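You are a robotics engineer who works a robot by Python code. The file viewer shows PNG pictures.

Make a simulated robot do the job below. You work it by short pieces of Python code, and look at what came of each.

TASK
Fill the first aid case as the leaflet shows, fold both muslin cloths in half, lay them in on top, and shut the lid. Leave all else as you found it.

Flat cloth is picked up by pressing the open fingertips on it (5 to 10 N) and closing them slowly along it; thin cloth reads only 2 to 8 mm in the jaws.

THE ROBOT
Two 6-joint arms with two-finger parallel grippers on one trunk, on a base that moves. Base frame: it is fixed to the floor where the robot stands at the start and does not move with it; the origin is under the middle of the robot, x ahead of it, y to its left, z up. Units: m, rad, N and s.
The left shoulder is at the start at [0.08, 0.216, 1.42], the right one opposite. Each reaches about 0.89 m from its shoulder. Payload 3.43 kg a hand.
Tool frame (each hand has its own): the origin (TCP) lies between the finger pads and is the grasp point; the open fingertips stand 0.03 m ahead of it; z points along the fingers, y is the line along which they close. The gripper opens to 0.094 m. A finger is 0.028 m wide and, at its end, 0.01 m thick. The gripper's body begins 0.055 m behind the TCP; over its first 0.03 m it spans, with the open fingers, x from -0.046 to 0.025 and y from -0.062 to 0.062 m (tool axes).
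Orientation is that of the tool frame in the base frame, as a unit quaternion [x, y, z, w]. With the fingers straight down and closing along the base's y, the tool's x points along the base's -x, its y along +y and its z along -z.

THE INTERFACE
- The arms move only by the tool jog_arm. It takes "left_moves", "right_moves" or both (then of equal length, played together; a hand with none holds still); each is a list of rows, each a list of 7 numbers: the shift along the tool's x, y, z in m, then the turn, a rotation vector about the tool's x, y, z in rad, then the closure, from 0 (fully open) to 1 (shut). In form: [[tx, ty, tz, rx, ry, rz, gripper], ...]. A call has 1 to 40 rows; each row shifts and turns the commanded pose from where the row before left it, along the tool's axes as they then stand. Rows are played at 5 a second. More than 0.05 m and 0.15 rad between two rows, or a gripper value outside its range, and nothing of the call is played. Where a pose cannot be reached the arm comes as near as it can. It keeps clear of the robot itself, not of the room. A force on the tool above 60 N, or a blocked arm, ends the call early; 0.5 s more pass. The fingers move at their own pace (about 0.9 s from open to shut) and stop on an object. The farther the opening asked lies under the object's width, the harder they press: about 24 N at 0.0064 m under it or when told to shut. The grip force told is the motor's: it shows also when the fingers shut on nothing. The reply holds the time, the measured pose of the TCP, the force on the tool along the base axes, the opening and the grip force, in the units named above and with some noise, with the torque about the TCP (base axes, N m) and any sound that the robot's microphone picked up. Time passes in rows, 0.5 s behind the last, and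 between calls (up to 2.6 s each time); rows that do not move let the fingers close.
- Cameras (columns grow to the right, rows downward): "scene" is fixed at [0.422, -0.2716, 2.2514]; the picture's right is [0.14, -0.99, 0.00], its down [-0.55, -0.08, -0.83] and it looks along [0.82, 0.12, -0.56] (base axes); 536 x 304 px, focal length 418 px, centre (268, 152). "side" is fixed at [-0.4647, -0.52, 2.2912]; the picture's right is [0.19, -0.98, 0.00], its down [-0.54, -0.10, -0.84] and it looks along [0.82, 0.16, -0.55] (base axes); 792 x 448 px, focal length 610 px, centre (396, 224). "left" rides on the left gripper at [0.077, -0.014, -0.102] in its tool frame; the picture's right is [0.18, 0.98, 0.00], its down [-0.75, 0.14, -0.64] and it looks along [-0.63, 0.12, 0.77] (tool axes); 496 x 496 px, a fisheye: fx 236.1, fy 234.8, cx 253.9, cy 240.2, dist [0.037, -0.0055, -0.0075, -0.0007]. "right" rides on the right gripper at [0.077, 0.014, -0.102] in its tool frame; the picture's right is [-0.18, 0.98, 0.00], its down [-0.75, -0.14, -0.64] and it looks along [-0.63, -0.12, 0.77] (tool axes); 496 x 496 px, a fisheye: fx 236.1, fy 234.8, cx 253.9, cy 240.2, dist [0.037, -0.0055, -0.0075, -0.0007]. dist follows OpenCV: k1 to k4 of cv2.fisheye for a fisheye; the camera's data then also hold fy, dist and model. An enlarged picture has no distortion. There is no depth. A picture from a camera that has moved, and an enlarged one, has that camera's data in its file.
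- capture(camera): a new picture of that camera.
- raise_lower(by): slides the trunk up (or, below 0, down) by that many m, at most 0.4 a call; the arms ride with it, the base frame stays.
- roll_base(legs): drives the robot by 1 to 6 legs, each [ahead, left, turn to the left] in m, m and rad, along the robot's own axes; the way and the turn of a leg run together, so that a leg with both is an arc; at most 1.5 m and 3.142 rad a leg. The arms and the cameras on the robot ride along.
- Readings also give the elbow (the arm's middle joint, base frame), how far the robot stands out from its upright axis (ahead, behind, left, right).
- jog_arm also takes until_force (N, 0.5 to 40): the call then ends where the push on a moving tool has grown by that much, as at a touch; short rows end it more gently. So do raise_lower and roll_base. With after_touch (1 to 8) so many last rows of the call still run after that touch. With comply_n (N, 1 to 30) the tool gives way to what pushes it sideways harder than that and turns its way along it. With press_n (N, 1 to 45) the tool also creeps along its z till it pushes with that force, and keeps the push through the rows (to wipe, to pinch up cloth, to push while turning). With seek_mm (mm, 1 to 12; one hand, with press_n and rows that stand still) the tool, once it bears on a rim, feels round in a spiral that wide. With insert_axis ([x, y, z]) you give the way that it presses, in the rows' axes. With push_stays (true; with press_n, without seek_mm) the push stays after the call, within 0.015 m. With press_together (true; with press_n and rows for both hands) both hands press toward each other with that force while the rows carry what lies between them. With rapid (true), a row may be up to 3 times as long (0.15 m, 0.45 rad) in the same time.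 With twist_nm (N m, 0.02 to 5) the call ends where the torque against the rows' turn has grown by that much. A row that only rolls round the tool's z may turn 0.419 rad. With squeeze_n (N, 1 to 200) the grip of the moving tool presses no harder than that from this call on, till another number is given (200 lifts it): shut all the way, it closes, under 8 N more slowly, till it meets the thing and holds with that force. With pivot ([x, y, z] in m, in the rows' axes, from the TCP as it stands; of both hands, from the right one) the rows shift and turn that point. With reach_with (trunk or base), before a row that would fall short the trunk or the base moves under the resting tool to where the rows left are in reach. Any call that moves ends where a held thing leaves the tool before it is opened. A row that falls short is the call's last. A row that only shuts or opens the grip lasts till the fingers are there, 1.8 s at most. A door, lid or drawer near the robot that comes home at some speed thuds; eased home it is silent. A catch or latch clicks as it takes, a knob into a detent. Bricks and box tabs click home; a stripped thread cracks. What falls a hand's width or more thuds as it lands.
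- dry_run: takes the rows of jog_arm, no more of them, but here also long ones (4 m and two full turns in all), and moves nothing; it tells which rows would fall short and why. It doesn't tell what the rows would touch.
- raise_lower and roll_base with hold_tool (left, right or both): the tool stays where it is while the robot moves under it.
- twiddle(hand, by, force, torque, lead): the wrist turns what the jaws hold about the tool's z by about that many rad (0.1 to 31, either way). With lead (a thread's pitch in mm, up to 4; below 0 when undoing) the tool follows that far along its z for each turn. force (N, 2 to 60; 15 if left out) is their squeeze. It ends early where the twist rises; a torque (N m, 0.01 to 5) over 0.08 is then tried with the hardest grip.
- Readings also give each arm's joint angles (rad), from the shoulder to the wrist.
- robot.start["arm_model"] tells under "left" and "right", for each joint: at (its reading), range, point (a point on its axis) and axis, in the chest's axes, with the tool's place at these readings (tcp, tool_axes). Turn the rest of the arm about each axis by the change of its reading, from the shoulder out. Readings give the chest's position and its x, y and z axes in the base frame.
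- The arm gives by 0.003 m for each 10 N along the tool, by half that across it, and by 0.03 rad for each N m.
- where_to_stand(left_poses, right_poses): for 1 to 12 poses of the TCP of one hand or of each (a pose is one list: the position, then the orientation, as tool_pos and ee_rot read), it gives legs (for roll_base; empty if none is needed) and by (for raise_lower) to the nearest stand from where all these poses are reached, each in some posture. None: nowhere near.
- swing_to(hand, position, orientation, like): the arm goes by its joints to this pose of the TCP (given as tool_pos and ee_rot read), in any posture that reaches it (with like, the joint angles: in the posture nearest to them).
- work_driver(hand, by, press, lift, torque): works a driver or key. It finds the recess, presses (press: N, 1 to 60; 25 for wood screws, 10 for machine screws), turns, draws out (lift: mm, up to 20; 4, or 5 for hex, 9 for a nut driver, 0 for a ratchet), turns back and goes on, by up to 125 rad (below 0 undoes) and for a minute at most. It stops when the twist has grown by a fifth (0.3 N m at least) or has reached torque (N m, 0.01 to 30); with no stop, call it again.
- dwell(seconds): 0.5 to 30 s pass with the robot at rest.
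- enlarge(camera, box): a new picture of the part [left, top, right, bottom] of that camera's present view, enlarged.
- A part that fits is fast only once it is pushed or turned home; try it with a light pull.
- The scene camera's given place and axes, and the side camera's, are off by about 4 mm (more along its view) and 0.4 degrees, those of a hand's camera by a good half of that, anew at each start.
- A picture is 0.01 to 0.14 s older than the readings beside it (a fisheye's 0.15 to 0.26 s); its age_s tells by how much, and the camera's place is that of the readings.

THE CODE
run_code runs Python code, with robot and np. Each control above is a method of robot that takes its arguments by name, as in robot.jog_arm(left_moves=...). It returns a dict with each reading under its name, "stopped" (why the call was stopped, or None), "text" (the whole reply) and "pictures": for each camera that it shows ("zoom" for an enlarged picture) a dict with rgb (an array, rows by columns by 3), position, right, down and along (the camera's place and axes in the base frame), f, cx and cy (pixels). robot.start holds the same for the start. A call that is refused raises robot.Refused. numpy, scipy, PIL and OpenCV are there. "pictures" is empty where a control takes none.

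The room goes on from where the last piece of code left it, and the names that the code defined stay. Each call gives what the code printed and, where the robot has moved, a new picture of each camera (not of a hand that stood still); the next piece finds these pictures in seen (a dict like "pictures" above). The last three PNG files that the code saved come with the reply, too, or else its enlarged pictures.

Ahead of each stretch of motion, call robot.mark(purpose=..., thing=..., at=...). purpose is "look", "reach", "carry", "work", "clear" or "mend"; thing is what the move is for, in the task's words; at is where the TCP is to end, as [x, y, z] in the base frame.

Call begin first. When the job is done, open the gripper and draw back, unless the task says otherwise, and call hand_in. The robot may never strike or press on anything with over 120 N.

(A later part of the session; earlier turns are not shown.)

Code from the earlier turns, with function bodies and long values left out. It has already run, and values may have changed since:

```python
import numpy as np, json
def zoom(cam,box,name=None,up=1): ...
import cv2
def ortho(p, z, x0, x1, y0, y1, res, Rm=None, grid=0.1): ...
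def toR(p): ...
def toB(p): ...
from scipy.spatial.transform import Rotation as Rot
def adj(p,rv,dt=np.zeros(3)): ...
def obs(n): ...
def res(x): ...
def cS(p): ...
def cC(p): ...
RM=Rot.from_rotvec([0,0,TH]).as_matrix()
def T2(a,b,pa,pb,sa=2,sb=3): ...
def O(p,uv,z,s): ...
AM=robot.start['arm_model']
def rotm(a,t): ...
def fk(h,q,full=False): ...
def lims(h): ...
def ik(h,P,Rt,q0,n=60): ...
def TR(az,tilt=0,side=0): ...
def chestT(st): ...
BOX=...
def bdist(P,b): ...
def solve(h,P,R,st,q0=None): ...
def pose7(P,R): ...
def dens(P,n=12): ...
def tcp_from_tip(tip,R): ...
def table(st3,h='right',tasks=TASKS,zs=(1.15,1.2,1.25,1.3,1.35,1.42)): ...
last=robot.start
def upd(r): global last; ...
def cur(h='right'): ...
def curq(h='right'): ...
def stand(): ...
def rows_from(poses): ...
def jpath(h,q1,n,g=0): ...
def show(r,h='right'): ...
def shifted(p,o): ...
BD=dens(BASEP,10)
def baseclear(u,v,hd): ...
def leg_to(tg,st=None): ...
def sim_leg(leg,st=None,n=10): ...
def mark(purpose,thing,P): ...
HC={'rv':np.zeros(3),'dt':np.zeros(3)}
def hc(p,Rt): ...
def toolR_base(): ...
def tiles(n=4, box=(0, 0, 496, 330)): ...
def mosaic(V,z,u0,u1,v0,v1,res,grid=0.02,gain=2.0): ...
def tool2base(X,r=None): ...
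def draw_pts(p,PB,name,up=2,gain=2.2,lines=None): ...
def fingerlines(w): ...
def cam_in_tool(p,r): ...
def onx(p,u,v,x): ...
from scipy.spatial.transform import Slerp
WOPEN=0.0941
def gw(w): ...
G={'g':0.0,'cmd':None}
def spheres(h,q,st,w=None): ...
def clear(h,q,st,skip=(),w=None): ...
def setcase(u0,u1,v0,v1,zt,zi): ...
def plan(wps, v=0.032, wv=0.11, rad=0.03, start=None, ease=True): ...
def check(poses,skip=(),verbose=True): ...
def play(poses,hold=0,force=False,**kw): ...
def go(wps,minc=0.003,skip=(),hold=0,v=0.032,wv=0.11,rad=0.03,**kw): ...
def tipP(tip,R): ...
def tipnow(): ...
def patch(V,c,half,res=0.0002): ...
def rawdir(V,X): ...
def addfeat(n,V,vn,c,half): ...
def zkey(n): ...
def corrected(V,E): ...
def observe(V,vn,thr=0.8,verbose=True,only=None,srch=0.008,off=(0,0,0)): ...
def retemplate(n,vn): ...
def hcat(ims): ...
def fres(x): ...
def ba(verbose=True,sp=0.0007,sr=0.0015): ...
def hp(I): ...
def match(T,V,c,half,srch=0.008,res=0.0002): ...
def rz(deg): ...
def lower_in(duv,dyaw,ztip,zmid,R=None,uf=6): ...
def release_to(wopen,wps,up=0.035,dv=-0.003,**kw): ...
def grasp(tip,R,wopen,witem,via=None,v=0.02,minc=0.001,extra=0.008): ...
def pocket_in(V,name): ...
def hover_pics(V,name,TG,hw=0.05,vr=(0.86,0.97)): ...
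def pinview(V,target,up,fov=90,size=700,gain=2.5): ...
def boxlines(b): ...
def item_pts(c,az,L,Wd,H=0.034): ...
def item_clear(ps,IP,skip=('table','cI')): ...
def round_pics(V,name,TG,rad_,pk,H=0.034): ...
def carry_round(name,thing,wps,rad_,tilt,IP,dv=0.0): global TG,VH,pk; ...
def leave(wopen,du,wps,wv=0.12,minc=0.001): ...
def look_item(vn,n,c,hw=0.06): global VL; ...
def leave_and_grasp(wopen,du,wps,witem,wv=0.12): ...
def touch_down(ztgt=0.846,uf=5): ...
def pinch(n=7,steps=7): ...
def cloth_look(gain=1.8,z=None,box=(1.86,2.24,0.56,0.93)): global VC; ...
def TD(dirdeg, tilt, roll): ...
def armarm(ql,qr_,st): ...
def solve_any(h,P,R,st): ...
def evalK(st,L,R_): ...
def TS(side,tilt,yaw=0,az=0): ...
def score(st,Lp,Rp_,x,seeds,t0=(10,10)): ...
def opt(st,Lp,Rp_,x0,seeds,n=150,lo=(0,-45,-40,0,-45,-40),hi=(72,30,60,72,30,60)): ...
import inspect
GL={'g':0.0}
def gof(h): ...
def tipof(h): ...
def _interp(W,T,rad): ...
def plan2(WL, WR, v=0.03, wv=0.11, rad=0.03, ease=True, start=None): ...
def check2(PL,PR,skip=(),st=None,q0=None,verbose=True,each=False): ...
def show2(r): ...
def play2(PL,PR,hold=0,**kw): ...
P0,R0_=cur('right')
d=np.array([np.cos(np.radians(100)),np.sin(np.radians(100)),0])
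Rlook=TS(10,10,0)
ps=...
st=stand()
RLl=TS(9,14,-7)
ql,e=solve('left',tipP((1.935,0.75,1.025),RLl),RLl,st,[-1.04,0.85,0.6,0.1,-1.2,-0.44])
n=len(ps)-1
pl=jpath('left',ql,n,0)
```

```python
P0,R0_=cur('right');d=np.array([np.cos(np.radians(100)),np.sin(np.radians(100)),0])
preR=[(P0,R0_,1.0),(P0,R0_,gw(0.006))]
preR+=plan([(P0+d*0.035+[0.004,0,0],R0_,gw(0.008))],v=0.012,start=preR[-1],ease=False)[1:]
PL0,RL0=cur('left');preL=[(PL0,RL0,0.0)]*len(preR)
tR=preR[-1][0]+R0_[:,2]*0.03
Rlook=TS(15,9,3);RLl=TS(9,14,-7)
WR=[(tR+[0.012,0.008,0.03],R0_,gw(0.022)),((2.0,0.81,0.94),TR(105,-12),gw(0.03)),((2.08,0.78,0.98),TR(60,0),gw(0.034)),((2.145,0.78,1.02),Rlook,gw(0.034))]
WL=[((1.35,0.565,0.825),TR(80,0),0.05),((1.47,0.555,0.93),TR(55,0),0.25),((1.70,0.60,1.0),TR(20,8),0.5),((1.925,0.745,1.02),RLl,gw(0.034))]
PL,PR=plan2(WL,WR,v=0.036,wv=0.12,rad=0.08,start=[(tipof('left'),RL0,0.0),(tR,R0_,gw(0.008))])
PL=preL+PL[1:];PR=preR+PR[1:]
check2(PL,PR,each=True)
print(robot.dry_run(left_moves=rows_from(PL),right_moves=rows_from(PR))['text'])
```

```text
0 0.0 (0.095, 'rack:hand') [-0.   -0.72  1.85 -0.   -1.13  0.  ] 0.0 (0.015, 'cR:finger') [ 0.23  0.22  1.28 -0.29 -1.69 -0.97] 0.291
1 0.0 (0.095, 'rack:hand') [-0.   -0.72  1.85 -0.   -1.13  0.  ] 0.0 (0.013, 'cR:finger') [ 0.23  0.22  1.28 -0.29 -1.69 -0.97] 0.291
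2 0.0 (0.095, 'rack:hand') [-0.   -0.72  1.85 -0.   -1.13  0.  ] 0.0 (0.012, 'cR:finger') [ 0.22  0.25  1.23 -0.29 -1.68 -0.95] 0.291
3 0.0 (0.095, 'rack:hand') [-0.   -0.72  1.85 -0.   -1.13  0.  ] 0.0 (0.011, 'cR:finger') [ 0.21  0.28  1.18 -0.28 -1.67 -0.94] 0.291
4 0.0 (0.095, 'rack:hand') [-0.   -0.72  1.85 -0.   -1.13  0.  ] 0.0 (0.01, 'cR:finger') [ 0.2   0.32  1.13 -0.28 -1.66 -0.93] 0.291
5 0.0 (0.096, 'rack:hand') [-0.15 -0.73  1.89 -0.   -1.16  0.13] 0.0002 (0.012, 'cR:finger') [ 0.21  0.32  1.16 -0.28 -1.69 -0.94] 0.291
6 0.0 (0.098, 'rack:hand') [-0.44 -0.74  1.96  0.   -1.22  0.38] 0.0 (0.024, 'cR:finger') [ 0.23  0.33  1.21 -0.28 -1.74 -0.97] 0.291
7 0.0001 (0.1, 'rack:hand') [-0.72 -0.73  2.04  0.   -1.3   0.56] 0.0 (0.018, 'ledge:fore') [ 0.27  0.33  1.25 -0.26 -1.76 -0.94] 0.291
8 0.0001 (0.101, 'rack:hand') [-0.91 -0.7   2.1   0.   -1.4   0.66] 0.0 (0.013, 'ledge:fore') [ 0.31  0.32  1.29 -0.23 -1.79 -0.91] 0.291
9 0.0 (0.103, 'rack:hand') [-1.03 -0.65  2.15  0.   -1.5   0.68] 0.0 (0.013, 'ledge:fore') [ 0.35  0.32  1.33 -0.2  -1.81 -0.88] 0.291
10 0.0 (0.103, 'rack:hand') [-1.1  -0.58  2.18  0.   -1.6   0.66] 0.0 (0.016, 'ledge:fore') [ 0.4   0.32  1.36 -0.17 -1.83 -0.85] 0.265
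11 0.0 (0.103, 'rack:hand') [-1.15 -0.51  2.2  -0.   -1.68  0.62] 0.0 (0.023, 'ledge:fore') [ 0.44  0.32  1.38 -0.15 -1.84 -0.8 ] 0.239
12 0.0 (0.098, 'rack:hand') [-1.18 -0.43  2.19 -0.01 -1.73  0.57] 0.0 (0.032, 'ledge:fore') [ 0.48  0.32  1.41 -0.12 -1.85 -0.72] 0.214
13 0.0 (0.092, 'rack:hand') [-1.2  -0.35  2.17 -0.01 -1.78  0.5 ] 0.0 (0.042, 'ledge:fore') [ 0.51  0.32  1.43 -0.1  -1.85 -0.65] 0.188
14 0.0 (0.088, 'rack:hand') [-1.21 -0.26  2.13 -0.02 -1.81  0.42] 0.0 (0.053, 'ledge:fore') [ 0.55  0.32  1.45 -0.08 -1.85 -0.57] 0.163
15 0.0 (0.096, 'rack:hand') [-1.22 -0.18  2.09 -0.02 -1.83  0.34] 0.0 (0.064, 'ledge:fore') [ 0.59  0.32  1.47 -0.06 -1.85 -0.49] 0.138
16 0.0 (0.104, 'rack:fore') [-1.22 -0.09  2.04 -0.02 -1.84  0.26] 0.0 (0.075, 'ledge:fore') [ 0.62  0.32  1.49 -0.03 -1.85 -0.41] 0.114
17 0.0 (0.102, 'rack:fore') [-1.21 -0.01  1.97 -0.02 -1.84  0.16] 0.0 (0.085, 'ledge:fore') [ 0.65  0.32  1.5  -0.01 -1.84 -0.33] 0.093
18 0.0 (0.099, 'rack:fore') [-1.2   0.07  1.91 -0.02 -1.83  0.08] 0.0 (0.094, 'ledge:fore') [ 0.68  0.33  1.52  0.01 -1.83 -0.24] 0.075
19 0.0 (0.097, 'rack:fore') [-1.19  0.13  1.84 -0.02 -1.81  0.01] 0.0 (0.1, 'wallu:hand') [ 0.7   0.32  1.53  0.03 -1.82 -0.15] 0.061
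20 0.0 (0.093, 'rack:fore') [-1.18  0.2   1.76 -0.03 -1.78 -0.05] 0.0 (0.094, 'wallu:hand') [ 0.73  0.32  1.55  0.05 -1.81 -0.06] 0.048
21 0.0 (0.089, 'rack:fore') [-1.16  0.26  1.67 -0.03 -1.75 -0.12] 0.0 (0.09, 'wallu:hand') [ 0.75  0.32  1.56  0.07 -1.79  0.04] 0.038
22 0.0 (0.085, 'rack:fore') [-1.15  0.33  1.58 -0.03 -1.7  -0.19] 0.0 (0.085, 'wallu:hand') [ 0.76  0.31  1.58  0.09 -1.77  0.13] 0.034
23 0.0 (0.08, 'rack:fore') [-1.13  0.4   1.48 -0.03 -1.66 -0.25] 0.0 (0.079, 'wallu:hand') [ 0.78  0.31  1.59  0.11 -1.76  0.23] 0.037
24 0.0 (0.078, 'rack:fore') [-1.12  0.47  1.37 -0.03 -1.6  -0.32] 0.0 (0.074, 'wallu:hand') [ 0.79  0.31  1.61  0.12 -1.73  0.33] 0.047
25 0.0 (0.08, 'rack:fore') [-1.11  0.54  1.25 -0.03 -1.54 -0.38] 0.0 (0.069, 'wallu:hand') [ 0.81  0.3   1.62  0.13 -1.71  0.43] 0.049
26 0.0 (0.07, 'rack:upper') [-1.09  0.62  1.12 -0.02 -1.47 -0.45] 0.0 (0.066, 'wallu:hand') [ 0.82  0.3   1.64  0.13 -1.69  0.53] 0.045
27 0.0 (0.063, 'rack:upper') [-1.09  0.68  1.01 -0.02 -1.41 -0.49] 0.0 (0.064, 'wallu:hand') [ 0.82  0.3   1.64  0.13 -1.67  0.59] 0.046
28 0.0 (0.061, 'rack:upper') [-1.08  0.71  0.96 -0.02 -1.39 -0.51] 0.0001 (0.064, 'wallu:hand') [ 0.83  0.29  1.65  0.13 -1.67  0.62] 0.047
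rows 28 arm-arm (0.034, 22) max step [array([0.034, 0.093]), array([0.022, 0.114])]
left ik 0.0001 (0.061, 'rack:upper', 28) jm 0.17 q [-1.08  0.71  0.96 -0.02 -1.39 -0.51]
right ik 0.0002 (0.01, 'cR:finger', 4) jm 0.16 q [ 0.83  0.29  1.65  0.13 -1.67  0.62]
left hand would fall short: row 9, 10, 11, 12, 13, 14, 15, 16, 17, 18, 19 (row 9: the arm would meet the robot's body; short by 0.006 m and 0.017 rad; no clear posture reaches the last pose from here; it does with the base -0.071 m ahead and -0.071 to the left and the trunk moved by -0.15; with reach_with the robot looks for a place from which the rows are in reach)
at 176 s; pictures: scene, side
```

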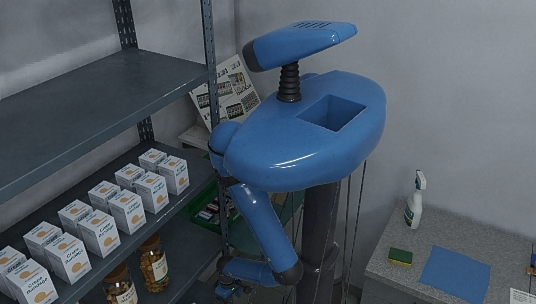

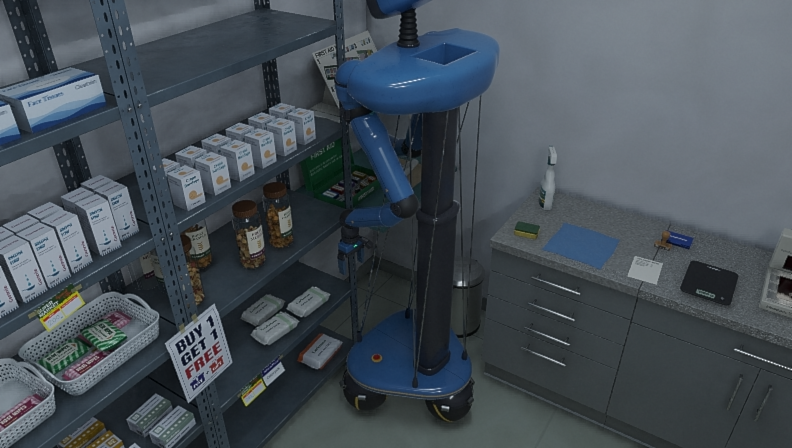

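```python
for v1,v2,v3,a2,z2 in [(0.58,0.60,0.63,55,0.93),(0.59,0.62,0.65,50,0.93),(0.59,0.63,0.66,40,0.95),(0.59,0.62,0.65,50,0.88),(0.60,0.64,0.66,45,0.9)]:
    WL=[((1.345,v1,0.82),TR(78,0),0.1),((1.47,v2,z2),TR(a2,0),0.45),((1.70,v3,1.0),TR(20,8),0.6),((1.925,0.745,1.02),RLl,gw(0.034))]
    PL,PR=plan2(WL,WR,v=0.036,wv=0.12,rad=0.08,start=[(tipof('left'),RL0,0.0),(tR,R0_,gw(0.008))])
    PL=preL+PL[1:];PR=preR+PR[1:]
    print(v1,v2,v3,a2,z2);check2(PL,PR)
    print(robot.dry_run(left_moves=rows_from(PL),right_moves=rows_from(PR))['text'][:200])
```

```text
0.58 0.6 0.63 55 0.93
rows 28 arm-arm (0.046, 22) max step [array([0.034, 0.088]), array([0.022, 0.115])]
left ik 0.0001 (0.051, 'rack:hand', 14) jm 0.17 q [-1.08  0.71  0.96 -0.02 -1.39 -0.51]
right ik 0.0001 (0.01, 'cR:finger', 4) jm 0.16 q [ 0.83  0.29  1.65  0.13 -1.67  0.62]
left hand would fall short: row 10, 11, 12, 13, 14, 15, 16, 17, 18 (row 10: the arm would meet the robot's body; short by 0.024 m and 0.052 rad; no clear posture reaches the last pose from here; it do
0.59 0.62 0.65 50 0.93
rows 28 arm-arm (0.047, 27) max step [array([0.035, 0.1  ]), array([0.022, 0.115])]
left ik 0.0001 (0.032, 'rack:hand', 13) jm 0.17 q [-1.08  0.71  0.96 -0.02 -1.39 -0.51]
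right ik 0.0002 (0.01, 'cR:finger', 4) jm 0.16 q [ 0.83  0.29  1.65  0.13 -1.67  0.62]
left hand would fall short: row 16, 17, 18, 19, 21, 22, 23, 24, 25, 26, 27, 28 (row 16: the arm would meet the robot's body; short by 0.014 m and 0.035 rad; no clear posture reaches the last pose from
0.59 0.63 0.66 40 0.95
rows 29 arm-arm (0.047, 28) max step [array([0.033, 0.115]), array([0.021, 0.115])]
left ik 0.0001 (0.021, 'rack:hand', 14) jm 0.15 q [-1.08  0.71  0.96 -0.02 -1.39 -0.51]
right ik 0.0002 (0.01, 'cR:finger', 4) jm 0.16 q [ 0.83  0.29  1.65  0.13 -1.67  0.62]
left hand would fall short: row 18, 19, 20, 21, 22, 23, 24, 25, 26, 27, 28, 29 (row 18: the arm would meet the robot's body; short by 0.01 m and 0.017 rad; no clear posture reaches the last pose from 
0.59 0.62 0.65 50 0.88
rows 28 arm-arm (0.047, 27) max step [array([0.034, 0.114]), array([0.022, 0.114])]
left ik 0.0001 (0.031, 'rack:hand', 13) jm 0.19 q [-1.08  0.71  0.96 -0.02 -1.39 -0.51]
right ik 0.0002 (0.01, 'cR:finger', 4) jm 0.16 q [ 0.83  0.29  1.65  0.13 -1.67  0.62]
left hand would fall short: row 16, 17, 18, 20, 21, 22, 23, 24, 25, 26, 27, 28 (row 16: the arm would meet the robot's body; short by 0.022 m and 0.052 rad; no clear posture reaches the last pose from
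0.6 0.64 0.66 45 0.9
rows 28 arm-arm (0.047, 27) max step [array([0.035, 0.118]), array([0.021, 0.118])]
left ik 0.0001 (0.015, 'rack:hand', 13) jm 0.19 q [-1.08  0.71  0.96 -0.02 -1.39 -0.51]
right ik 0.0001 (0.01, 'cR:finger', 4) jm 0.16 q [ 0.83  0.29  1.65  0.13 -1.67  0.62]
left hand would fall short: row 18, 19, 20, 21, 22, 23, 24, 25, 26, 27, 28 (row 18: the arm would meet the robot's body; short by 0.034 m and 0.07 rad; no clear posture reaches the last pose from here
at 176 s; pictures: scene, side
```

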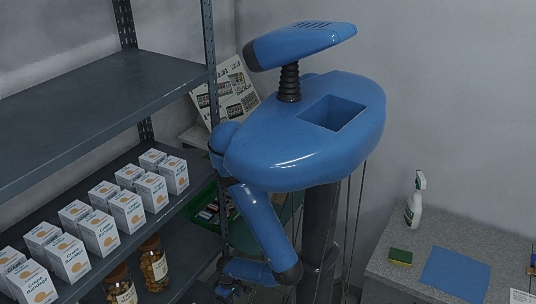

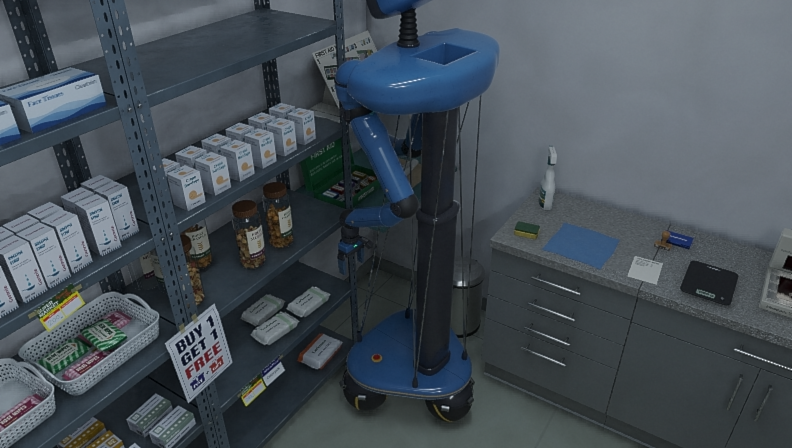

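```python
zs=zoom('side',[320,80,520,440],None);zc=zoom('scene',[190,130,400,304],None)
draw_pts(zs,None,'a.png',up=1,gain=2.0);draw_pts(zc,None,'b.png',up=1,gain=2.0)
print(zs['rgb'].shape,zc['rgb'].shape)
def pose7(tip,R): return [float(x) for x in (*toB(tipP(tip,R)),*Rot.from_matrix(RM@R).as_quat())]
for nm,tp,R in [('look',(1.925,0.745,1.02),RLl),('pinch',(1.935,0.75,0.851),TS(9,14,-7)),('K2',(1.90,0.80,1.04),TS(34,7,-2)),('K3',(1.66,0.93,1.0),TS(68,-17,-6)),('K4',(1.66,0.835,0.91),TS(72,-11,-2))]:
    r=robot.where_to_stand(left_poses=[pose7(tp,R)]);print(nm,r['text'][:300])
print(robot.start['text'][:1500])
```

```text
(448, 792, 3) (304, 536, 3)
look legs: [[-0.075, 0.075, 0.0], [0.0, 0.0, -1.047]]
by: 0.0
pinch legs: [[-0.075, 0.075, 0.0], [0.0, 0.0, -1.047]]
by: -0.2
K2 legs: [[-0.075, 0.075, 0.0], [0.0, 0.0, -1.047]]
by: 0.0
K3 legs: []
by: -0.1
K4 legs: [[-0.075, 0.075, 0.0], [0.0, 0.0, -0.262]]
by: -0.2
t: 0.0
left_tool_pos: [0.5433, 0.3383, 0.9762]
left_ee_rot: [0.0, 1.0, 0.0, -0.001]
left_force: [0.0, 0.0, 0.0]
left_moment: [0.0, 0.0, 0.0]
left_width: 0.0941
left_grasp_force: 0.0
left_joint angles: [0.258, 0.386, 0.0, 1.566, 0.0, -1.953, -0.258]
left_elbow: [0.245, 0.259, 1.098]
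right_tool_pos: [0.5979, -0.2779, 1.015]
right_ee_rot: [0.0, 1.0, 0.0, 0.001]
right_force: [0.0, 0.0, 0.0]
right_moment: [0.0, 0.0, 0.0]
right_width: 0.0941
right_grasp_force: 0.1
right_joint angles: [0.12, 0.531, 0.0, 1.454, 0.0, -1.984, -0.119]
right_elbow: [0.294, -0.241, 1.126]
trunk travel left (down, up): [-0.751, 0.089]
robot x, y, heading: [0.0009, -0.0035, -0.002]
stands out: [0.64, 0.33, 0.4, 0.34]
chest position: [0.0004, 0.0, 1.4196]
chest axes: [[1.0, 0.0, -0.0003], [0.0, 1.0, 0.0], [0.0003, 0.0, 1.0]]
at 176 s; pictures: scene, side, a.png, b.png
```

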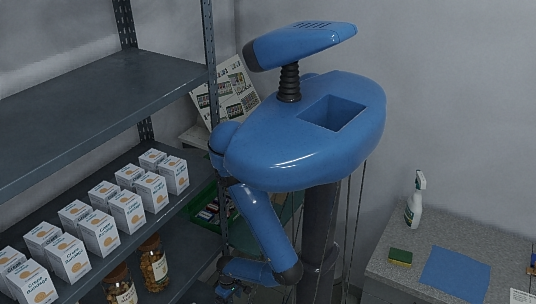

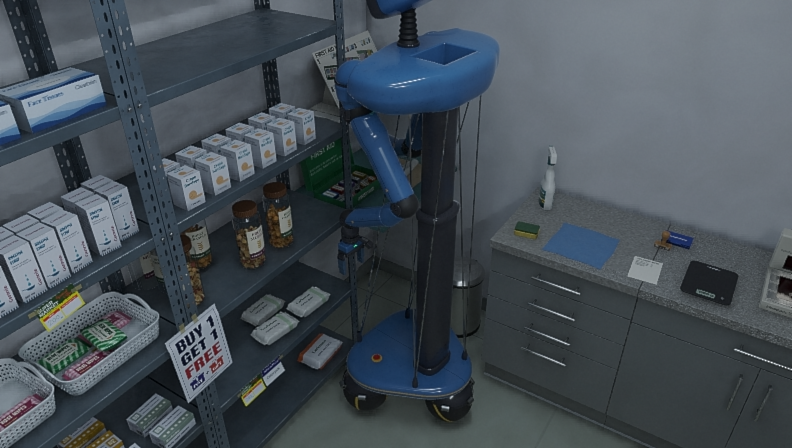

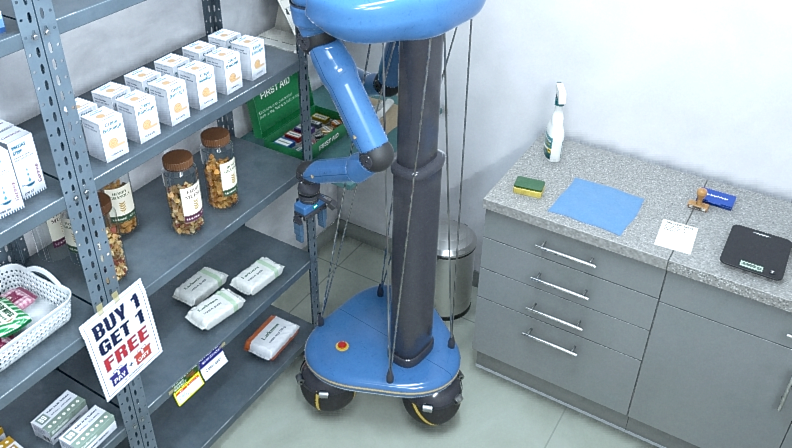

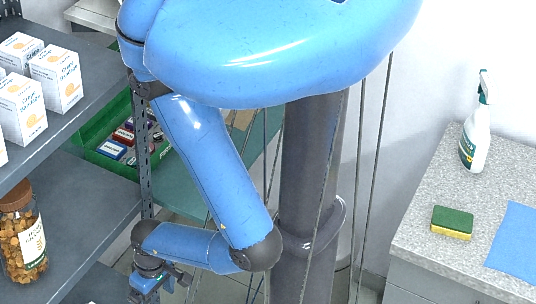

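```python
z1=zoom('side',[340,270,490,420],None);z2=zoom('side',[360,90,510,230],None);z3=robot.capture(camera='left')['pictures']['left']
draw_pts(z1,None,'a.png',up=1,gain=2.0);draw_pts(z2,None,'b.png',up=1,gain=2.0);draw_pts(z3,None,'c.png',up=2,gain=2.5)
print({k:v for k,v in z1.items() if k!='rgb'})
```

```text
{'position': array([-0.4647, -0.52  ,  2.2912]), 'right': array([ 0.1899, -0.9818,  0.    ]), 'down': array([-0.5371, -0.1039, -0.8371]), 'along': array([ 0.8218,  0.159 , -0.5471]), 'f': 1823.0, 'cx': 339.3, 'cy': -137.4, 'age_s': 0.046}
at 176 s; pictures: a.png, b.png, c.png
```

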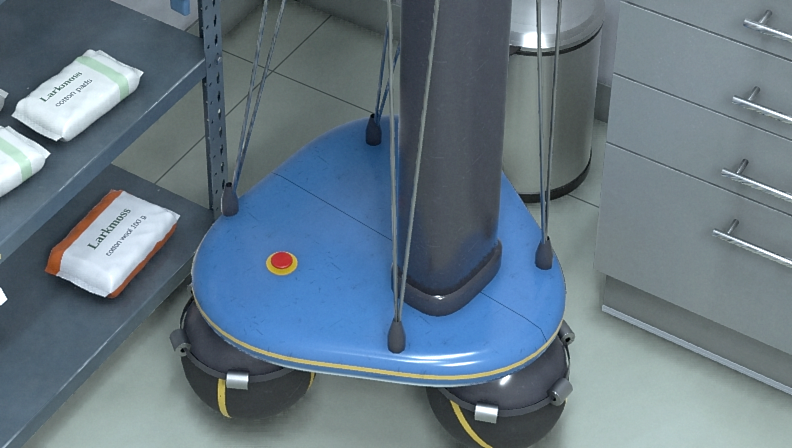

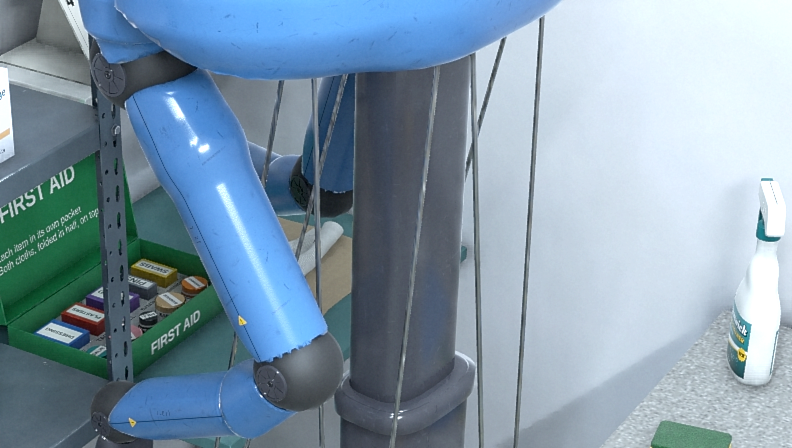

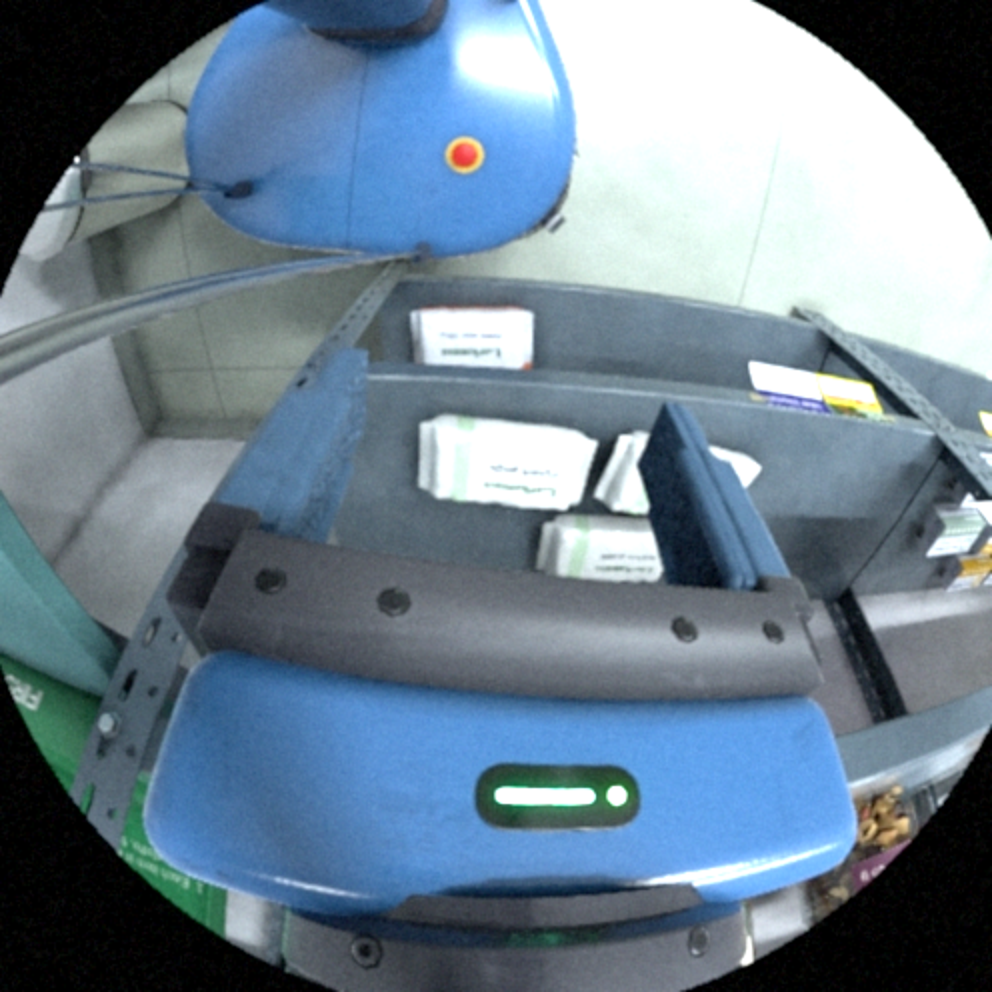

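```python
def ray(p,uv):
    if 'dist' in p:
        K=np.array([[p['f'],0,p['cx']],[0,p.get('fy',p['f']),p['cy']],[0,0,1]]);x=cv2.fisheye.undistortPoints(np.array([[uv]],float),K,np.array(p['dist'],float))[0,0]
    else: x=[(uv[0]-p['cx'])/p['f'],(uv[1]-p['cy'])/p['f']]
    d=np.array(p['right'])*x[0]+np.array(p['down'])*x[1]+np.array(p['along']);return toR(np.array(p['position'])),toR(d/np.linalg.norm(d))
def tri_(rs):
    A=sum(np.eye(3)-np.outer(d,d) for o,d in rs);b=sum((np.eye(3)-np.outer(d,d))@o for o,d in rs);X=np.linalg.solve(A,b);return X,max(np.linalg.norm(np.cross(X-o,d)) for o,d in rs)
st=stand();Rc,tc=chestT(st);toC=lambda X:Rc.T@(X-[tc[0],tc[1],0])
A_,e=tri_([ray(z1,(231,200)),ray(z3,(212,125))]);print('A',A_,toC(A_),e)
B_,e=tri_([ray(z1,(374,128)),ray(z3,(120,94.5))]);print('B',B_,toC(B_),e)
for nm,uv in (('C',(397,333)),('D',(544,252))):
    o,d=ray(z1,uv);X=o+d*(A_[2]-o[2])/d[2];print(nm,X,toC(X))
def plane(p,a,b):
    o,d1=ray(p,a);_,d2=ray(p,b);n=np.cross(d1,d2);return o,n/np.linalg.norm(n)
def wire(pl1,pl2):
    d=np.cross(pl1[1],pl2[1]);d/=d[2]
    out=[]
    for z in (0.3,0.9,1.2,1.4):
        X=np.linalg.solve(np.array([pl1[1],pl2[1],[0,0,1]]),[pl1[1]@pl1[0],pl2[1]@pl2[0],z]);out.append(toC(X))
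    return np.round(out,3)
for a,b in (((232,400),(280,80)),((295,265),(345,75))):
    for l2 in ((30,166),(30,172)):
        print(wire(plane(z2,a,b),plane(z3,(200,128),l2)).tolist())
z4=zoom('left',[0,90,130,220],None);draw_pts(z4,None,'a.png',up=1,gain=2.0)
print(np.round(BD,2).tolist(),baseclear(*st[:3]))
print(AM['left']['point'],AM['left']['axis'],AM['left']['range'])
```

```text
A [1.4356 0.627  0.2863] [0.212  0.1135 0.2863] 0.005601747022091336
B [1.7023 0.5268 0.281 ] [ 0.1449 -0.1634  0.281 ] 0.004700686801540464
C [1.3446 0.2617 0.2863] [-0.1616  0.1594  0.2863]
D [1.6025 0.1574 0.2863] [-0.2338 -0.1092  0.2863]
[[0.243, 0.013, 0.3], [0.102, 0.066, 0.9], [0.032, 0.092, 1.2], [-0.015, 0.11, 1.4]]
[[0.247, 0.007, 0.3], [0.11, 0.056, 0.9], [0.041, 0.08, 1.2], [-0.005, 0.097, 1.4]]
[[0.232, 0.061, 0.3], [0.121, -0.015, 0.9], [0.066, -0.054, 1.2], [0.029, -0.079, 1.4]]
[[0.233, 0.058, 0.3], [0.134, -0.036, 0.9], [0.084, -0.083, 1.2], [0.051, -0.114, 1.4]]
[[0.24, 0.0], [0.24, 0.01], [0.24, 0.03], [0.24, 0.04], [0.24, 0.06], [0.24, 0.07], [0.24, 0.08], [0.24, 0.1], [0.24, 0.11], [0.24, 0.13], [0.24, 0.14], [0.24, 0.15], [0.24, 0.16], [0.24, 0.17], [0.24, 0.18], [0.24, 0.18], [0.24, 0.19], [0.23, 0.2], [0.23, 0.21], [0.23, 0.22], [0.23, 0.23], [0.23, 0.24], [0.23, 0.24], [0.22, 0.25], [0.22, 0.25], [0.22, 0.26], [0.22, 0.26], [0.21, 0.26], [0.21, 0.27], [0.21, 0.28], [0.2, 0.28], [0.2, 0.28], [0.2, 0.29], [0.19, 0.29], [0.19, 0.29], [0.18, 0.29], [0.18, 0.3], [0.17, 0.3], [0.17, 0.3], [0.16, 0.3], [0.16, 0.3], [0.15, 0.3], [0.14, 0.3], [0.14, 0.3], [0.13, 0.3], [0.12, 0.3], [0.11, 0.3], [0.1, 0.3], [0.1, 0.3], [0.09, 0.3], [0.08, 0.3], [0.07, 0.3], [0.06, 0.3], [0.06, 0.3], [0.05, 0.3], [0.04, 0.3], [0.03, 0.3], [0.02, 0.29], [0.02, 0.29], [0.01, 0.29], [0.0, 0.29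], [-0.01, 0.29], [-0.01, 0.28], [-0.02, 0.28], [-0.03, 0.28], [-0.04, 0.27], [-0.04, 0.27], [-0.05, 0.27], [-0.06, 0.26], [-0.06, 0.26], [-0.07, 0.26], [-0.08, 0.25], [-0.1, 0.24], [-0.12, 0.23], [-0.13, 0.22], [-0.15, 0.21], [-0.16, 0.2], [-0.18, 0.2], [-0.19, 0.19], [-0.2, 0.18], [-0.22, 0.17], [-0.23, 0.16], [-0.24, 0.16], [-0.24, 0.15], [-0.25, 0.15], [-0.26, 0.14], [-0.27, 0.13], [-0.28, 0.13], [-0.28, 0.12], [-0.29, 0.12], [-0.3, 0.11], [-0.3, 0.1], [-0.31, 0.1], [-0.31, 0.09], [-0.31, 0.09], [-0.32, 0.08], [-0.32, 0.07], [-0.32, 0.07], [-0.32, 0.06], [-0.33, 0.06], [-0.33, 0.05], [-0.33, 0.04], [-0.33, 0.03], [-0.33, 0.02], [-0.33, 0.01], [-0.33, 0.0], [-0.33, -0.01], [-0.33, -0.02], [-0.33, -0.03], [-0.33, -0.04], [-0.33, -0.05], [-0.33, -0.06], [-0.32, -0.06], [-0.32, -0.07], [-0.32, -0.07], [-0.32, -0.08], [-0.31, -0.09], [-0.31, -0.09], [-0.31, -0.1], [-0.3, -0.1], [-0.3, -0.11], [-0.29, -0.12], [-0.28, -0.12], [-0.28, -0.13], [-0.27, -0.13], [-0.26, -0.14], [-0.25, -0.15], [-0.24, -0.15], [-0.24, -0.16], [-0.23, -0.16], [-0.22, -0.17], [-0.2, -0.18], [-0.19, -0.19], [-0.18, -0.2], [-0.16, -0.2], [-0.15, -0.21], [-0.13, -0.22], [-0.12, -0.23], [-0.1, -0.24], [-0.08, -0.25], [-0.07, -0.26], [-0.06, -0.26], [-0.06, -0.26], [-0.05, -0.27], [-0.04, -0.27], [-0.04, -0.27], [-0.03, -0.28], [-0.02, -0.28], [-0.01, -0.28], [-0.01, -0.29], [0.0, -0.29], [0.01, -0.29], [0.02, -0.29], [0.02, -0.29], [0.03, -0.3], [0.04, -0.3], [0.05, -0.3], [0.06, -0.3], [0.06, -0.3], [0.07, -0.3], [0.08, -0.3], [0.09, -0.3], [0.1, -0.3], [0.1, -0.3], [0.11, -0.3], [0.12, -0.3], [0.13, -0.3], [0.14, -0.3], [0.14, -0.3], [0.15, -0.3], [0.16, -0.3], [0.16, -0.3], [0.17, -0.3], [0.17, -0.3], [0.18, -0.3], [0.18, -0.29], [0.19, -0.29], [0.19, -0.29], [0.2, -0.29], [0.2, -0.28], [0.2, -0.28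], [0.21, -0.28], [0.21, -0.27], [0.21, -0.26], [0.22, -0.26], [0.22, -0.26], [0.22, -0.25], [0.22, -0.24], [0.23, -0.24], [0.23, -0.24], [0.23, -0.23], [0.23, -0.22], [0.23, -0.21], [0.23, -0.2], [0.24, -0.19], [0.24, -0.18], [0.24, -0.18], [0.24, -0.17], [0.24, -0.16], [0.24, -0.15], [0.24, -0.14], [0.24, -0.13], [0.24, -0.11], [0.24, -0.1], [0.24, -0.08], [0.24, -0.07], [0.24, -0.06], [0.24, -0.04], [0.24, -0.03], [0.24, -0.01]] 0.04530027259071612
[[0.0796, 0.2156, 0.1021], [0.0796, 0.2156, 0.0002], [0.1192, 0.2261, -0.1005], [0.2447, 0.2593, -0.3216], [0.3492, 0.2869, -0.3182], [0.543, 0.3382, -0.2379], [0.5429, 0.3382, -0.3079]] [[-0.0003, 0.0, 1.0], [0.2557, -0.9667, 0.0001], [0.0, 0.0, 0.0], [0.2557, -0.9667, 0.0001], [-0.8975, -0.2374, -0.3717], [0.256, -0.9667, -0.0006], [0.0011, -0.0004, 1.0]] [[-1.8675, 1.8675], [-1.15192, 2.16421], [0.0, 0.0], [0.03491, 2.56563], [-2.86234, 2.86234], [-2.00713, 2.00713], [-3.00197, 3.00197]]
at 176 s; pictures: a.png
```

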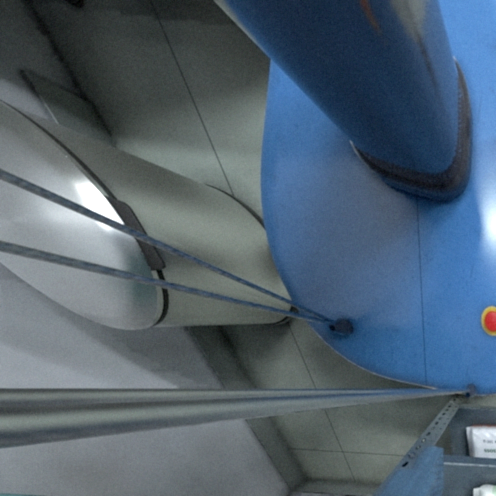

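```python
WR=[(tR+[0.012,0.008,0.03],R0_,gw(0.022)),((2.0,0.805,0.935),TR(105,-12),gw(0.03)),((2.08,0.78,0.965),TR(60,0),gw(0.034)),((2.145,0.78,0.99),Rlook,gw(0.034))]
ps=preR+plan([(tipP(t,R),R,g) for t,R,g in WR],start=preR[-1],wv=0.135,rad=0.05)[1:]
e,w=check(ps)
dr=robot.dry_run(right_moves=rows_from(ps))['text'];print(dr[:200])
if e<0.002 and w[0]>0.005 and 'short' not in dr.split('(')[0].replace('no row would fall short',''):
    mark('clear','white muslin cloth',ps[-1][0]);play(ps,hold=2);cloth_look()
```

```text
rows 24 ik err 0.0002 joint margin 0.18 clear (0.01, 'cR:finger', 4) q end [ 0.826   0.2765  1.5781  0.131  -1.5791  0.6105]
every row is in reach
stopped None | t 181.2 | P [2.1415 0.7739 1.0188] | z [ 0.1371  0.2578 -0.9564] y [-0.0594  0.9659  0.2519] | F [-1.7997  1.0055 -1.3   ] | w 0.0343 g 0.0 | q [ 0.824  0.284  1.569  0.127 -1.587  0.604] | st [ 1.5227  0.4029 83.0178  1.4991]
["right joints allow a turn about the tool's z of: [2.269, -3.491]"]
at 181 s; pictures: scene, right, side, a.png
```

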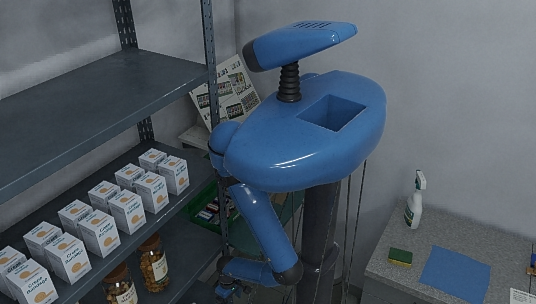

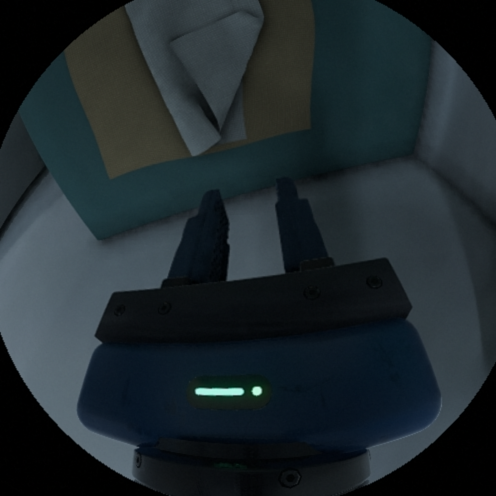

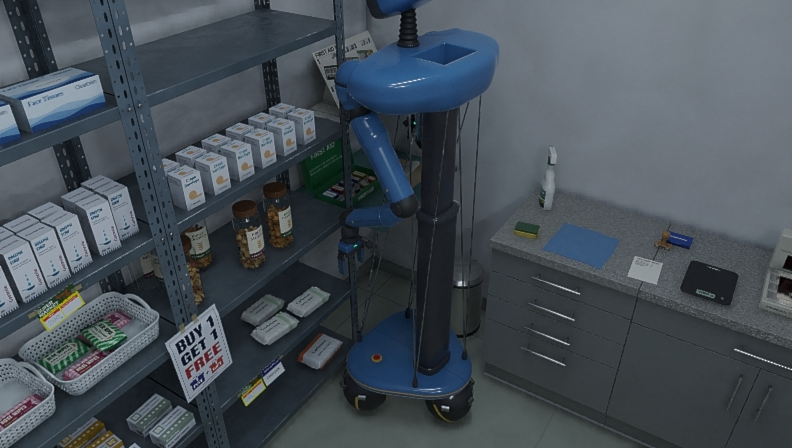

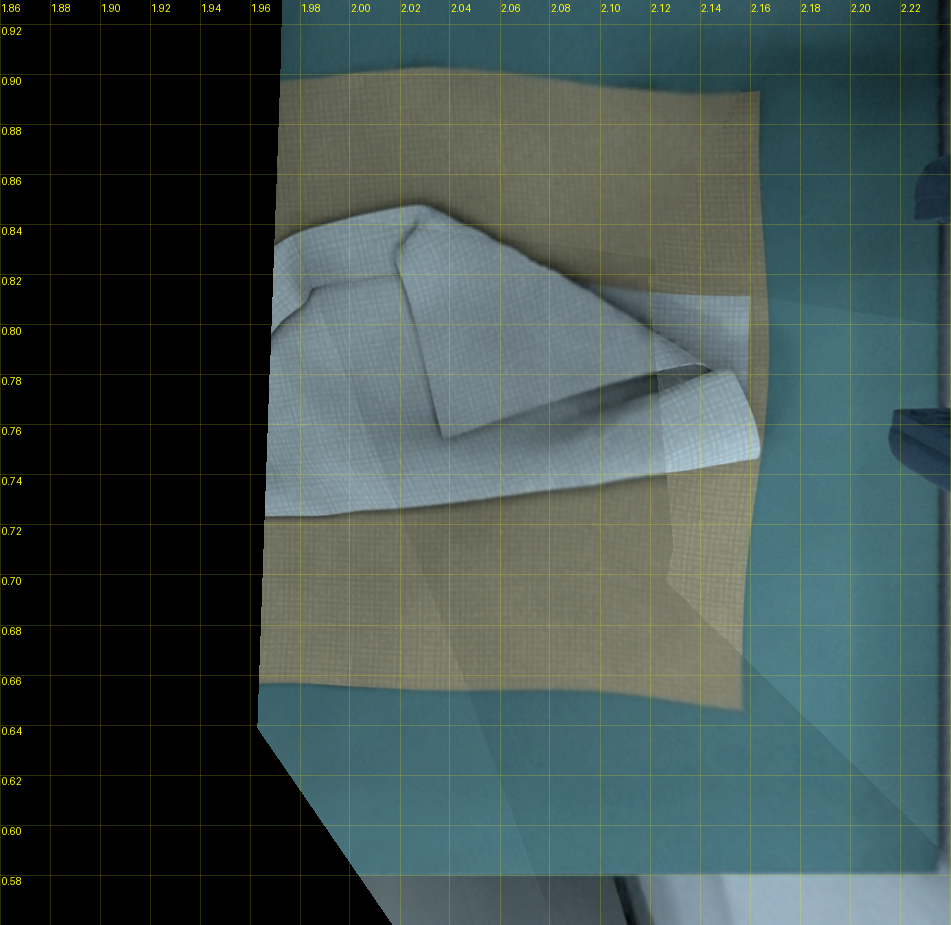

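```python
for nm,tp,R in [('look',(1.925,0.745,1.02),RLl),('pinch',(1.935,0.75,0.851),TS(9,14,-7)),('pinch2',(1.935,0.75,0.851),TS(0,20,0,20)),('K2',(1.90,0.80,1.04),TS(34,7,-2)),('K3',(1.66,0.93,1.0),TS(68,-17,-6)),('K4',(1.66,0.835,0.91),TS(72,-11,-2))]:
    r=robot.where_to_stand(left_poses=[pose7(tp,R)]);print(nm,r['text'][:300].replace('\n',' '))
# wires from anchor A
for a,b,l2 in (((232,400),(280,80),(0,400)),((295,265),(345,75),(0,435)),((232,400),(280,80),(0,435)),((295,265),(345,75),(0,400))):
    print(wire(plane(z2,a,b),plane(z4,(470,392),l2)).tolist())
import re
def dry1(h,ps):
    t=robot.dry_run(**{h+'_moves':rows_from(ps)})['text'];return t
def planL(WL,v=0.036,wv=0.12,rad=0.08):
    s=(tipof('right'),cur('right')[1],G['g']);return plan2(WL,[s]*len(WL),v=v,wv=wv,rad=rad)
for v1,v2,v3,a2,z2_ in [(0.565,0.555,0.60,55,0.93),(0.59,0.62,0.65,50,0.93),(0.59,0.63,0.69,50,0.95),(0.59,0.63,0.70,60,1.0)]:
    WL=[((1.345,v1,0.82),TR(78,0),0.1),((1.47,v2,z2_),TR(a2,0),0.45),((1.70,v3,1.0),TR(20,8),0.6),((1.925,0.745,1.02),RLl,gw(0.034))]
    PL,PR=planL(WL);check2(PL,PR);print(dry1('left',PL)[:400])
```

```text
look legs: [[-0.075, 0.075, 0.0], [0.0, 0.0, -1.047]] by: 0.0
pinch legs: [[-0.075, 0.075, 0.0], [0.0, 0.0, -1.047]] by: -0.2
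pinch2 legs: [[-0.075, 0.075, 0.0], [0.0, 0.0, -1.047]] by: -0.2
K2 legs: [[-0.075, 0.075, 0.0], [0.0, 0.0, -1.047]] by: 0.0
K3 legs: [] by: -0.1
K4 legs: [[-0.075, 0.075, 0.0], [0.0, 0.0, -0.262]] by: -0.2
[[0.24, 0.017, 0.3], [0.097, 0.073, 0.9], [0.026, 0.101, 1.2], [-0.021, 0.119, 1.4]]
[[0.237, 0.052, 0.3], [0.137, -0.041, 0.9], [0.088, -0.088, 1.2], [0.054, -0.119, 1.4]]
[[0.251, 0.001, 0.3], [0.111, 0.053, 0.9], [0.042, 0.079, 1.2], [-0.005, 0.096, 1.4]]
[[0.231, 0.063, 0.3], [0.112, -0.001, 0.9], [0.053, -0.033, 1.2], [0.014, -0.055, 1.4]]
rows 22 arm-arm (0.041, 17) max step [array([0.035, 0.09 ]), array([0., 0.])]
left ik 0.0002 (0.061, 'rack:upper', 22) jm 0.17 q [-1.08  0.71  0.96 -0.02 -1.39 -0.51]
right ik 0.0000 (0.062, 'wallu:hand', 0) jm 0.42 q [ 0.82  0.29  1.57  0.13 -1.59  0.6 ]
left hand would fall short: row 5, 6, 7, 8, 9, 10, 11, 12, 13, 14, 15 (row 5: the arm would meet the robot's body; short by 0.007 m and 0.017 rad; no clear posture reaches the last pose from here; it does with the base -0.071 m ahead and -0.071 to the left; it does with the tool turned by [-0.244, -0.454, -0.087] rad about the base axes; with reach_with the robot looks for a place from which the r
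rows 22 arm-arm (0.046, 21) max step [array([0.034, 0.099]), array([0., 0.])]
left ik 0.0001 (0.032, 'rack:hand', 9) jm 0.17 q [-1.08  0.71  0.96 -0.02 -1.39 -0.51]
right ik 0.0000 (0.062, 'wallu:hand', 0) jm 0.42 q [ 0.82  0.29  1.57  0.13 -1.59  0.6 ]
left hand would fall short: row 12, 13, 14, 16, 17, 18, 19, 20, 21, 22 (row 12: the arm would meet the robot's body; short by 0.014 m and 0.035 rad; no clear posture reaches the last pose from here; it does with the base -0.071 m ahead and -0.071 to the left; it does with the tool turned by [-0.244, -0.454, -0.087] rad about the base axes; with reach_with the robot looks for a place from which the
rows 22 arm-arm (0.046, 22) max step [array([0.035, 0.091]), array([0., 0.])]
left ik 0.0001 (0.008, 'rack:hand', 10) jm 0.15 q [-1.08  0.71  0.96 -0.02 -1.39 -0.51]
right ik 0.0000 (0.062, 'wallu:hand', 0) jm 0.42 q [ 0.82  0.29  1.57  0.13 -1.59  0.6 ]
left hand would fall short: row 15, 16, 17, 18 (row 15: the arm would meet the robot's body; short by 0.034 m and 0.07 rad; no clear posture reaches the last pose from here; it does with the base -0.071 m ahead and -0.071 to the left; it does with the tool turned by [-0.244, -0.454, -0.087] rad about the base axes; with reach_with the robot looks for a place from which the rows are in reach)
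rows 23 arm-arm (0.046, 23) max step [array([0.034, 0.102]), array([0., 0.])]
left ik 0.0001 (0.006, 'rack:hand', 11) jm 0.06 q [-1.08  0.71  0.96 -0.02 -1.39 -0.51]
right ik 0.0000 (0.062, 'wallu:hand', 0) jm 0.42 q [ 0.82  0.29  1.57  0.13 -1.59  0.6 ]
left hand would fall short: row 17, 18, 19, 20 (row 17: the arm would meet the robot's body; short by 0.034 m and 0.07 rad; no clear posture reaches the last pose from here; it does with the base -0.071 m ahead and -0.071 to the left; it does with the tool turned by [-0.244, -0.454, -0.087] rad about the base axes; with reach_with the robot looks for a place from which the rows are in reach)
at 181 s; pictures: scene, side
```

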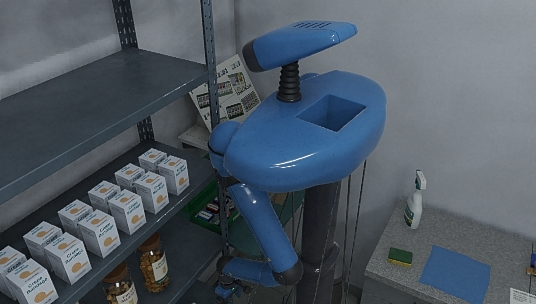

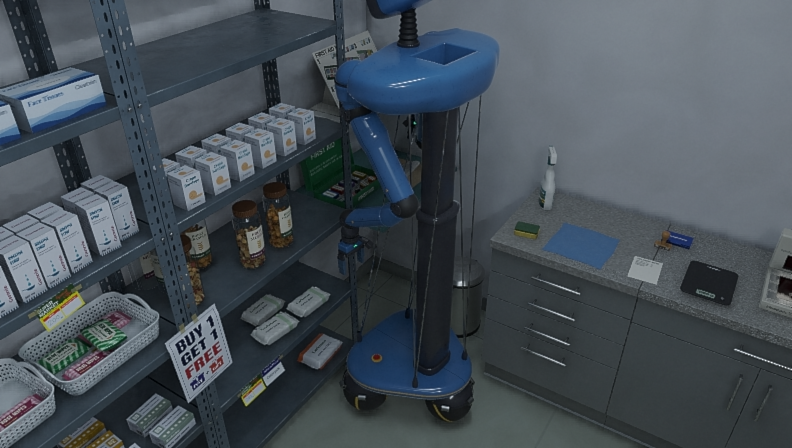

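```python
import time
def poseq(h,q,st=None):
    Rc,tc=chestT(st or stand());P,R=fk(h,q);return Rc@P+tc,Rc@R
def oracle(h,P,R):
    t=robot.dry_run(**{h+'_moves':rows_from([(*cur(h),0),(P,R,0)])})['text'];return t
t0=time.time()
for q in ([-0.6,0.7,0.96,0,-1.39,0],[-0.9,0.7,0.96,0,-1.39,-0.3],[-1.0,0.7,0.96,0,-1.39,-0.4],[-1.05,0.7,0.96,0,-1.39,-0.4],[-1.1,0.7,0.96,0,-1.39,-0.4],[-1.0,0.2,1.76,0,-1.78,0],[-1.1,0.2,1.76,0,-1.78,0]):
    print(q,oracle('left',*poseq('left',q))[:330],round(time.time()-t0,1))
```

```text
[-0.6, 0.7, 0.96, 0, -1.39, 0] every row is in reach 0.1
[-0.9, 0.7, 0.96, 0, -1.39, -0.3] every row is in reach 0.2
[-1.0, 0.7, 0.96, 0, -1.39, -0.4] left hand would fall short: row 1 (row 1: the arm would meet the robot's body; short by 0.524 m and 1.169 rad; no clear posture reaches the last pose from here; it does with the base -0.071 m ahead and -0.071 to the left; it does with the tool turned by [-0.087, -0.244, -0.035] rad about the base axes; with reach_with the robot  0.9
[-1.05, 0.7, 0.96, 0, -1.39, -0.4] left hand would fall short: row 1 (row 1: the arm would meet the robot's body; short by 0.529 m and 1.204 rad; no clear posture reaches the last pose from here; it does with the base -0.071 m ahead and -0.071 to the left; it does with the tool turned by [-0.227, -0.105, -0.07] rad about the base axes; with reach_with the robot l 1.5
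[-1.1, 0.7, 0.96, 0, -1.39, -0.4] left hand would fall short: row 1 (row 1: the arm would meet the robot's body; short by 0.536 m and 1.257 rad; no clear posture reaches the last pose from here; it does with the base -0.071 m ahead and -0.071 to the left; it does with the tool turned by [-0.471, -0.175, -0.122] rad about the base axes; with reach_with the robot  2.3
[-1.0, 0.2, 1.76, 0, -1.78, 0] left hand would fall short: row 1 (row 1: the arm would meet the robot's body; short by 0.349 m and 0.75 rad; no clear posture reaches the last pose from here; it does with the base -0.071 m ahead and 0.071 to the left; it does with the tool turned by [-0.262, -0.017, -0.052] rad about the base axes; with reach_with the robot lo 2.9
[-1.1, 0.2, 1.76, 0, -1.78, 0] left hand would fall short: row 1 (row 1: the arm would meet the robot's body; short by 0.36 m and 0.855 rad; no clear posture reaches the last pose from here; it does with the base -0.1 m ahead and 0.0 to the left; it does with the tool turned by [-0.262, 0.0, -0.052] rad about the base axes; with reach_with the robot looks for 3.4
at 181 s; pictures: scene, side
```

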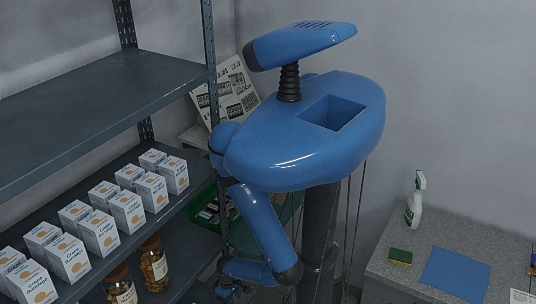

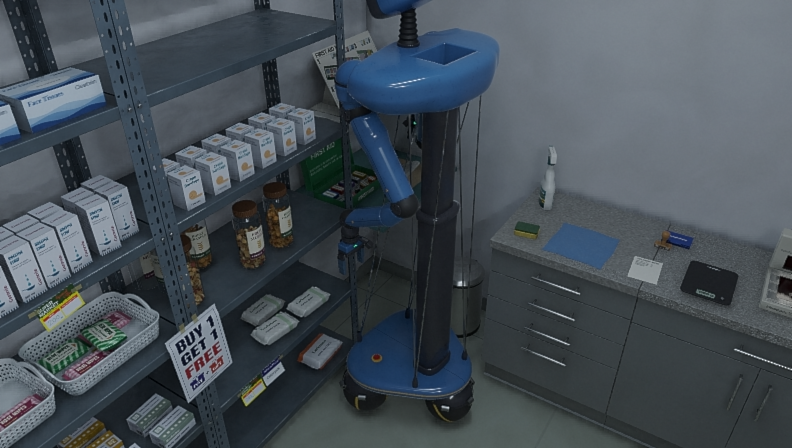

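```python
def okq(q):
    t=oracle('left',*poseq('left',q));return ('no clear posture' not in t and 'no posture' not in t),t
LIM={}
for j2,j4 in ((-0.6,2.1),(-0.3,2.1),(-0.3,1.6),(0.0,1.9),(0.0,1.3),(0.3,1.6),(0.3,1.0),(0.6,1.2),(0.9,0.7),(1.2,0.5)):
    lo,hi=-1.4,-0.5
    for k in range(5):
        m=(lo+hi)/2;ok,t=okq([m,j2,j4,0,-min(j2+j4-0.25,1.8),0])
        if ok: hi=m
        else: lo=m
    LIM[(j2,j4)]=hi;print(j2,j4,round(hi,3))
```

```text
-0.6 2.1 -1.062
-0.3 2.1 -1.062
-0.3 1.6 -1.062
0.0 1.9 -1.034
0.0 1.3 -1.034
0.3 1.6 -0.978
0.3 1.0 -0.978
0.6 1.2 -0.978
0.9 0.7 -0.922
1.2 0.5 -0.922
at 181 s; pictures: scene, side
```

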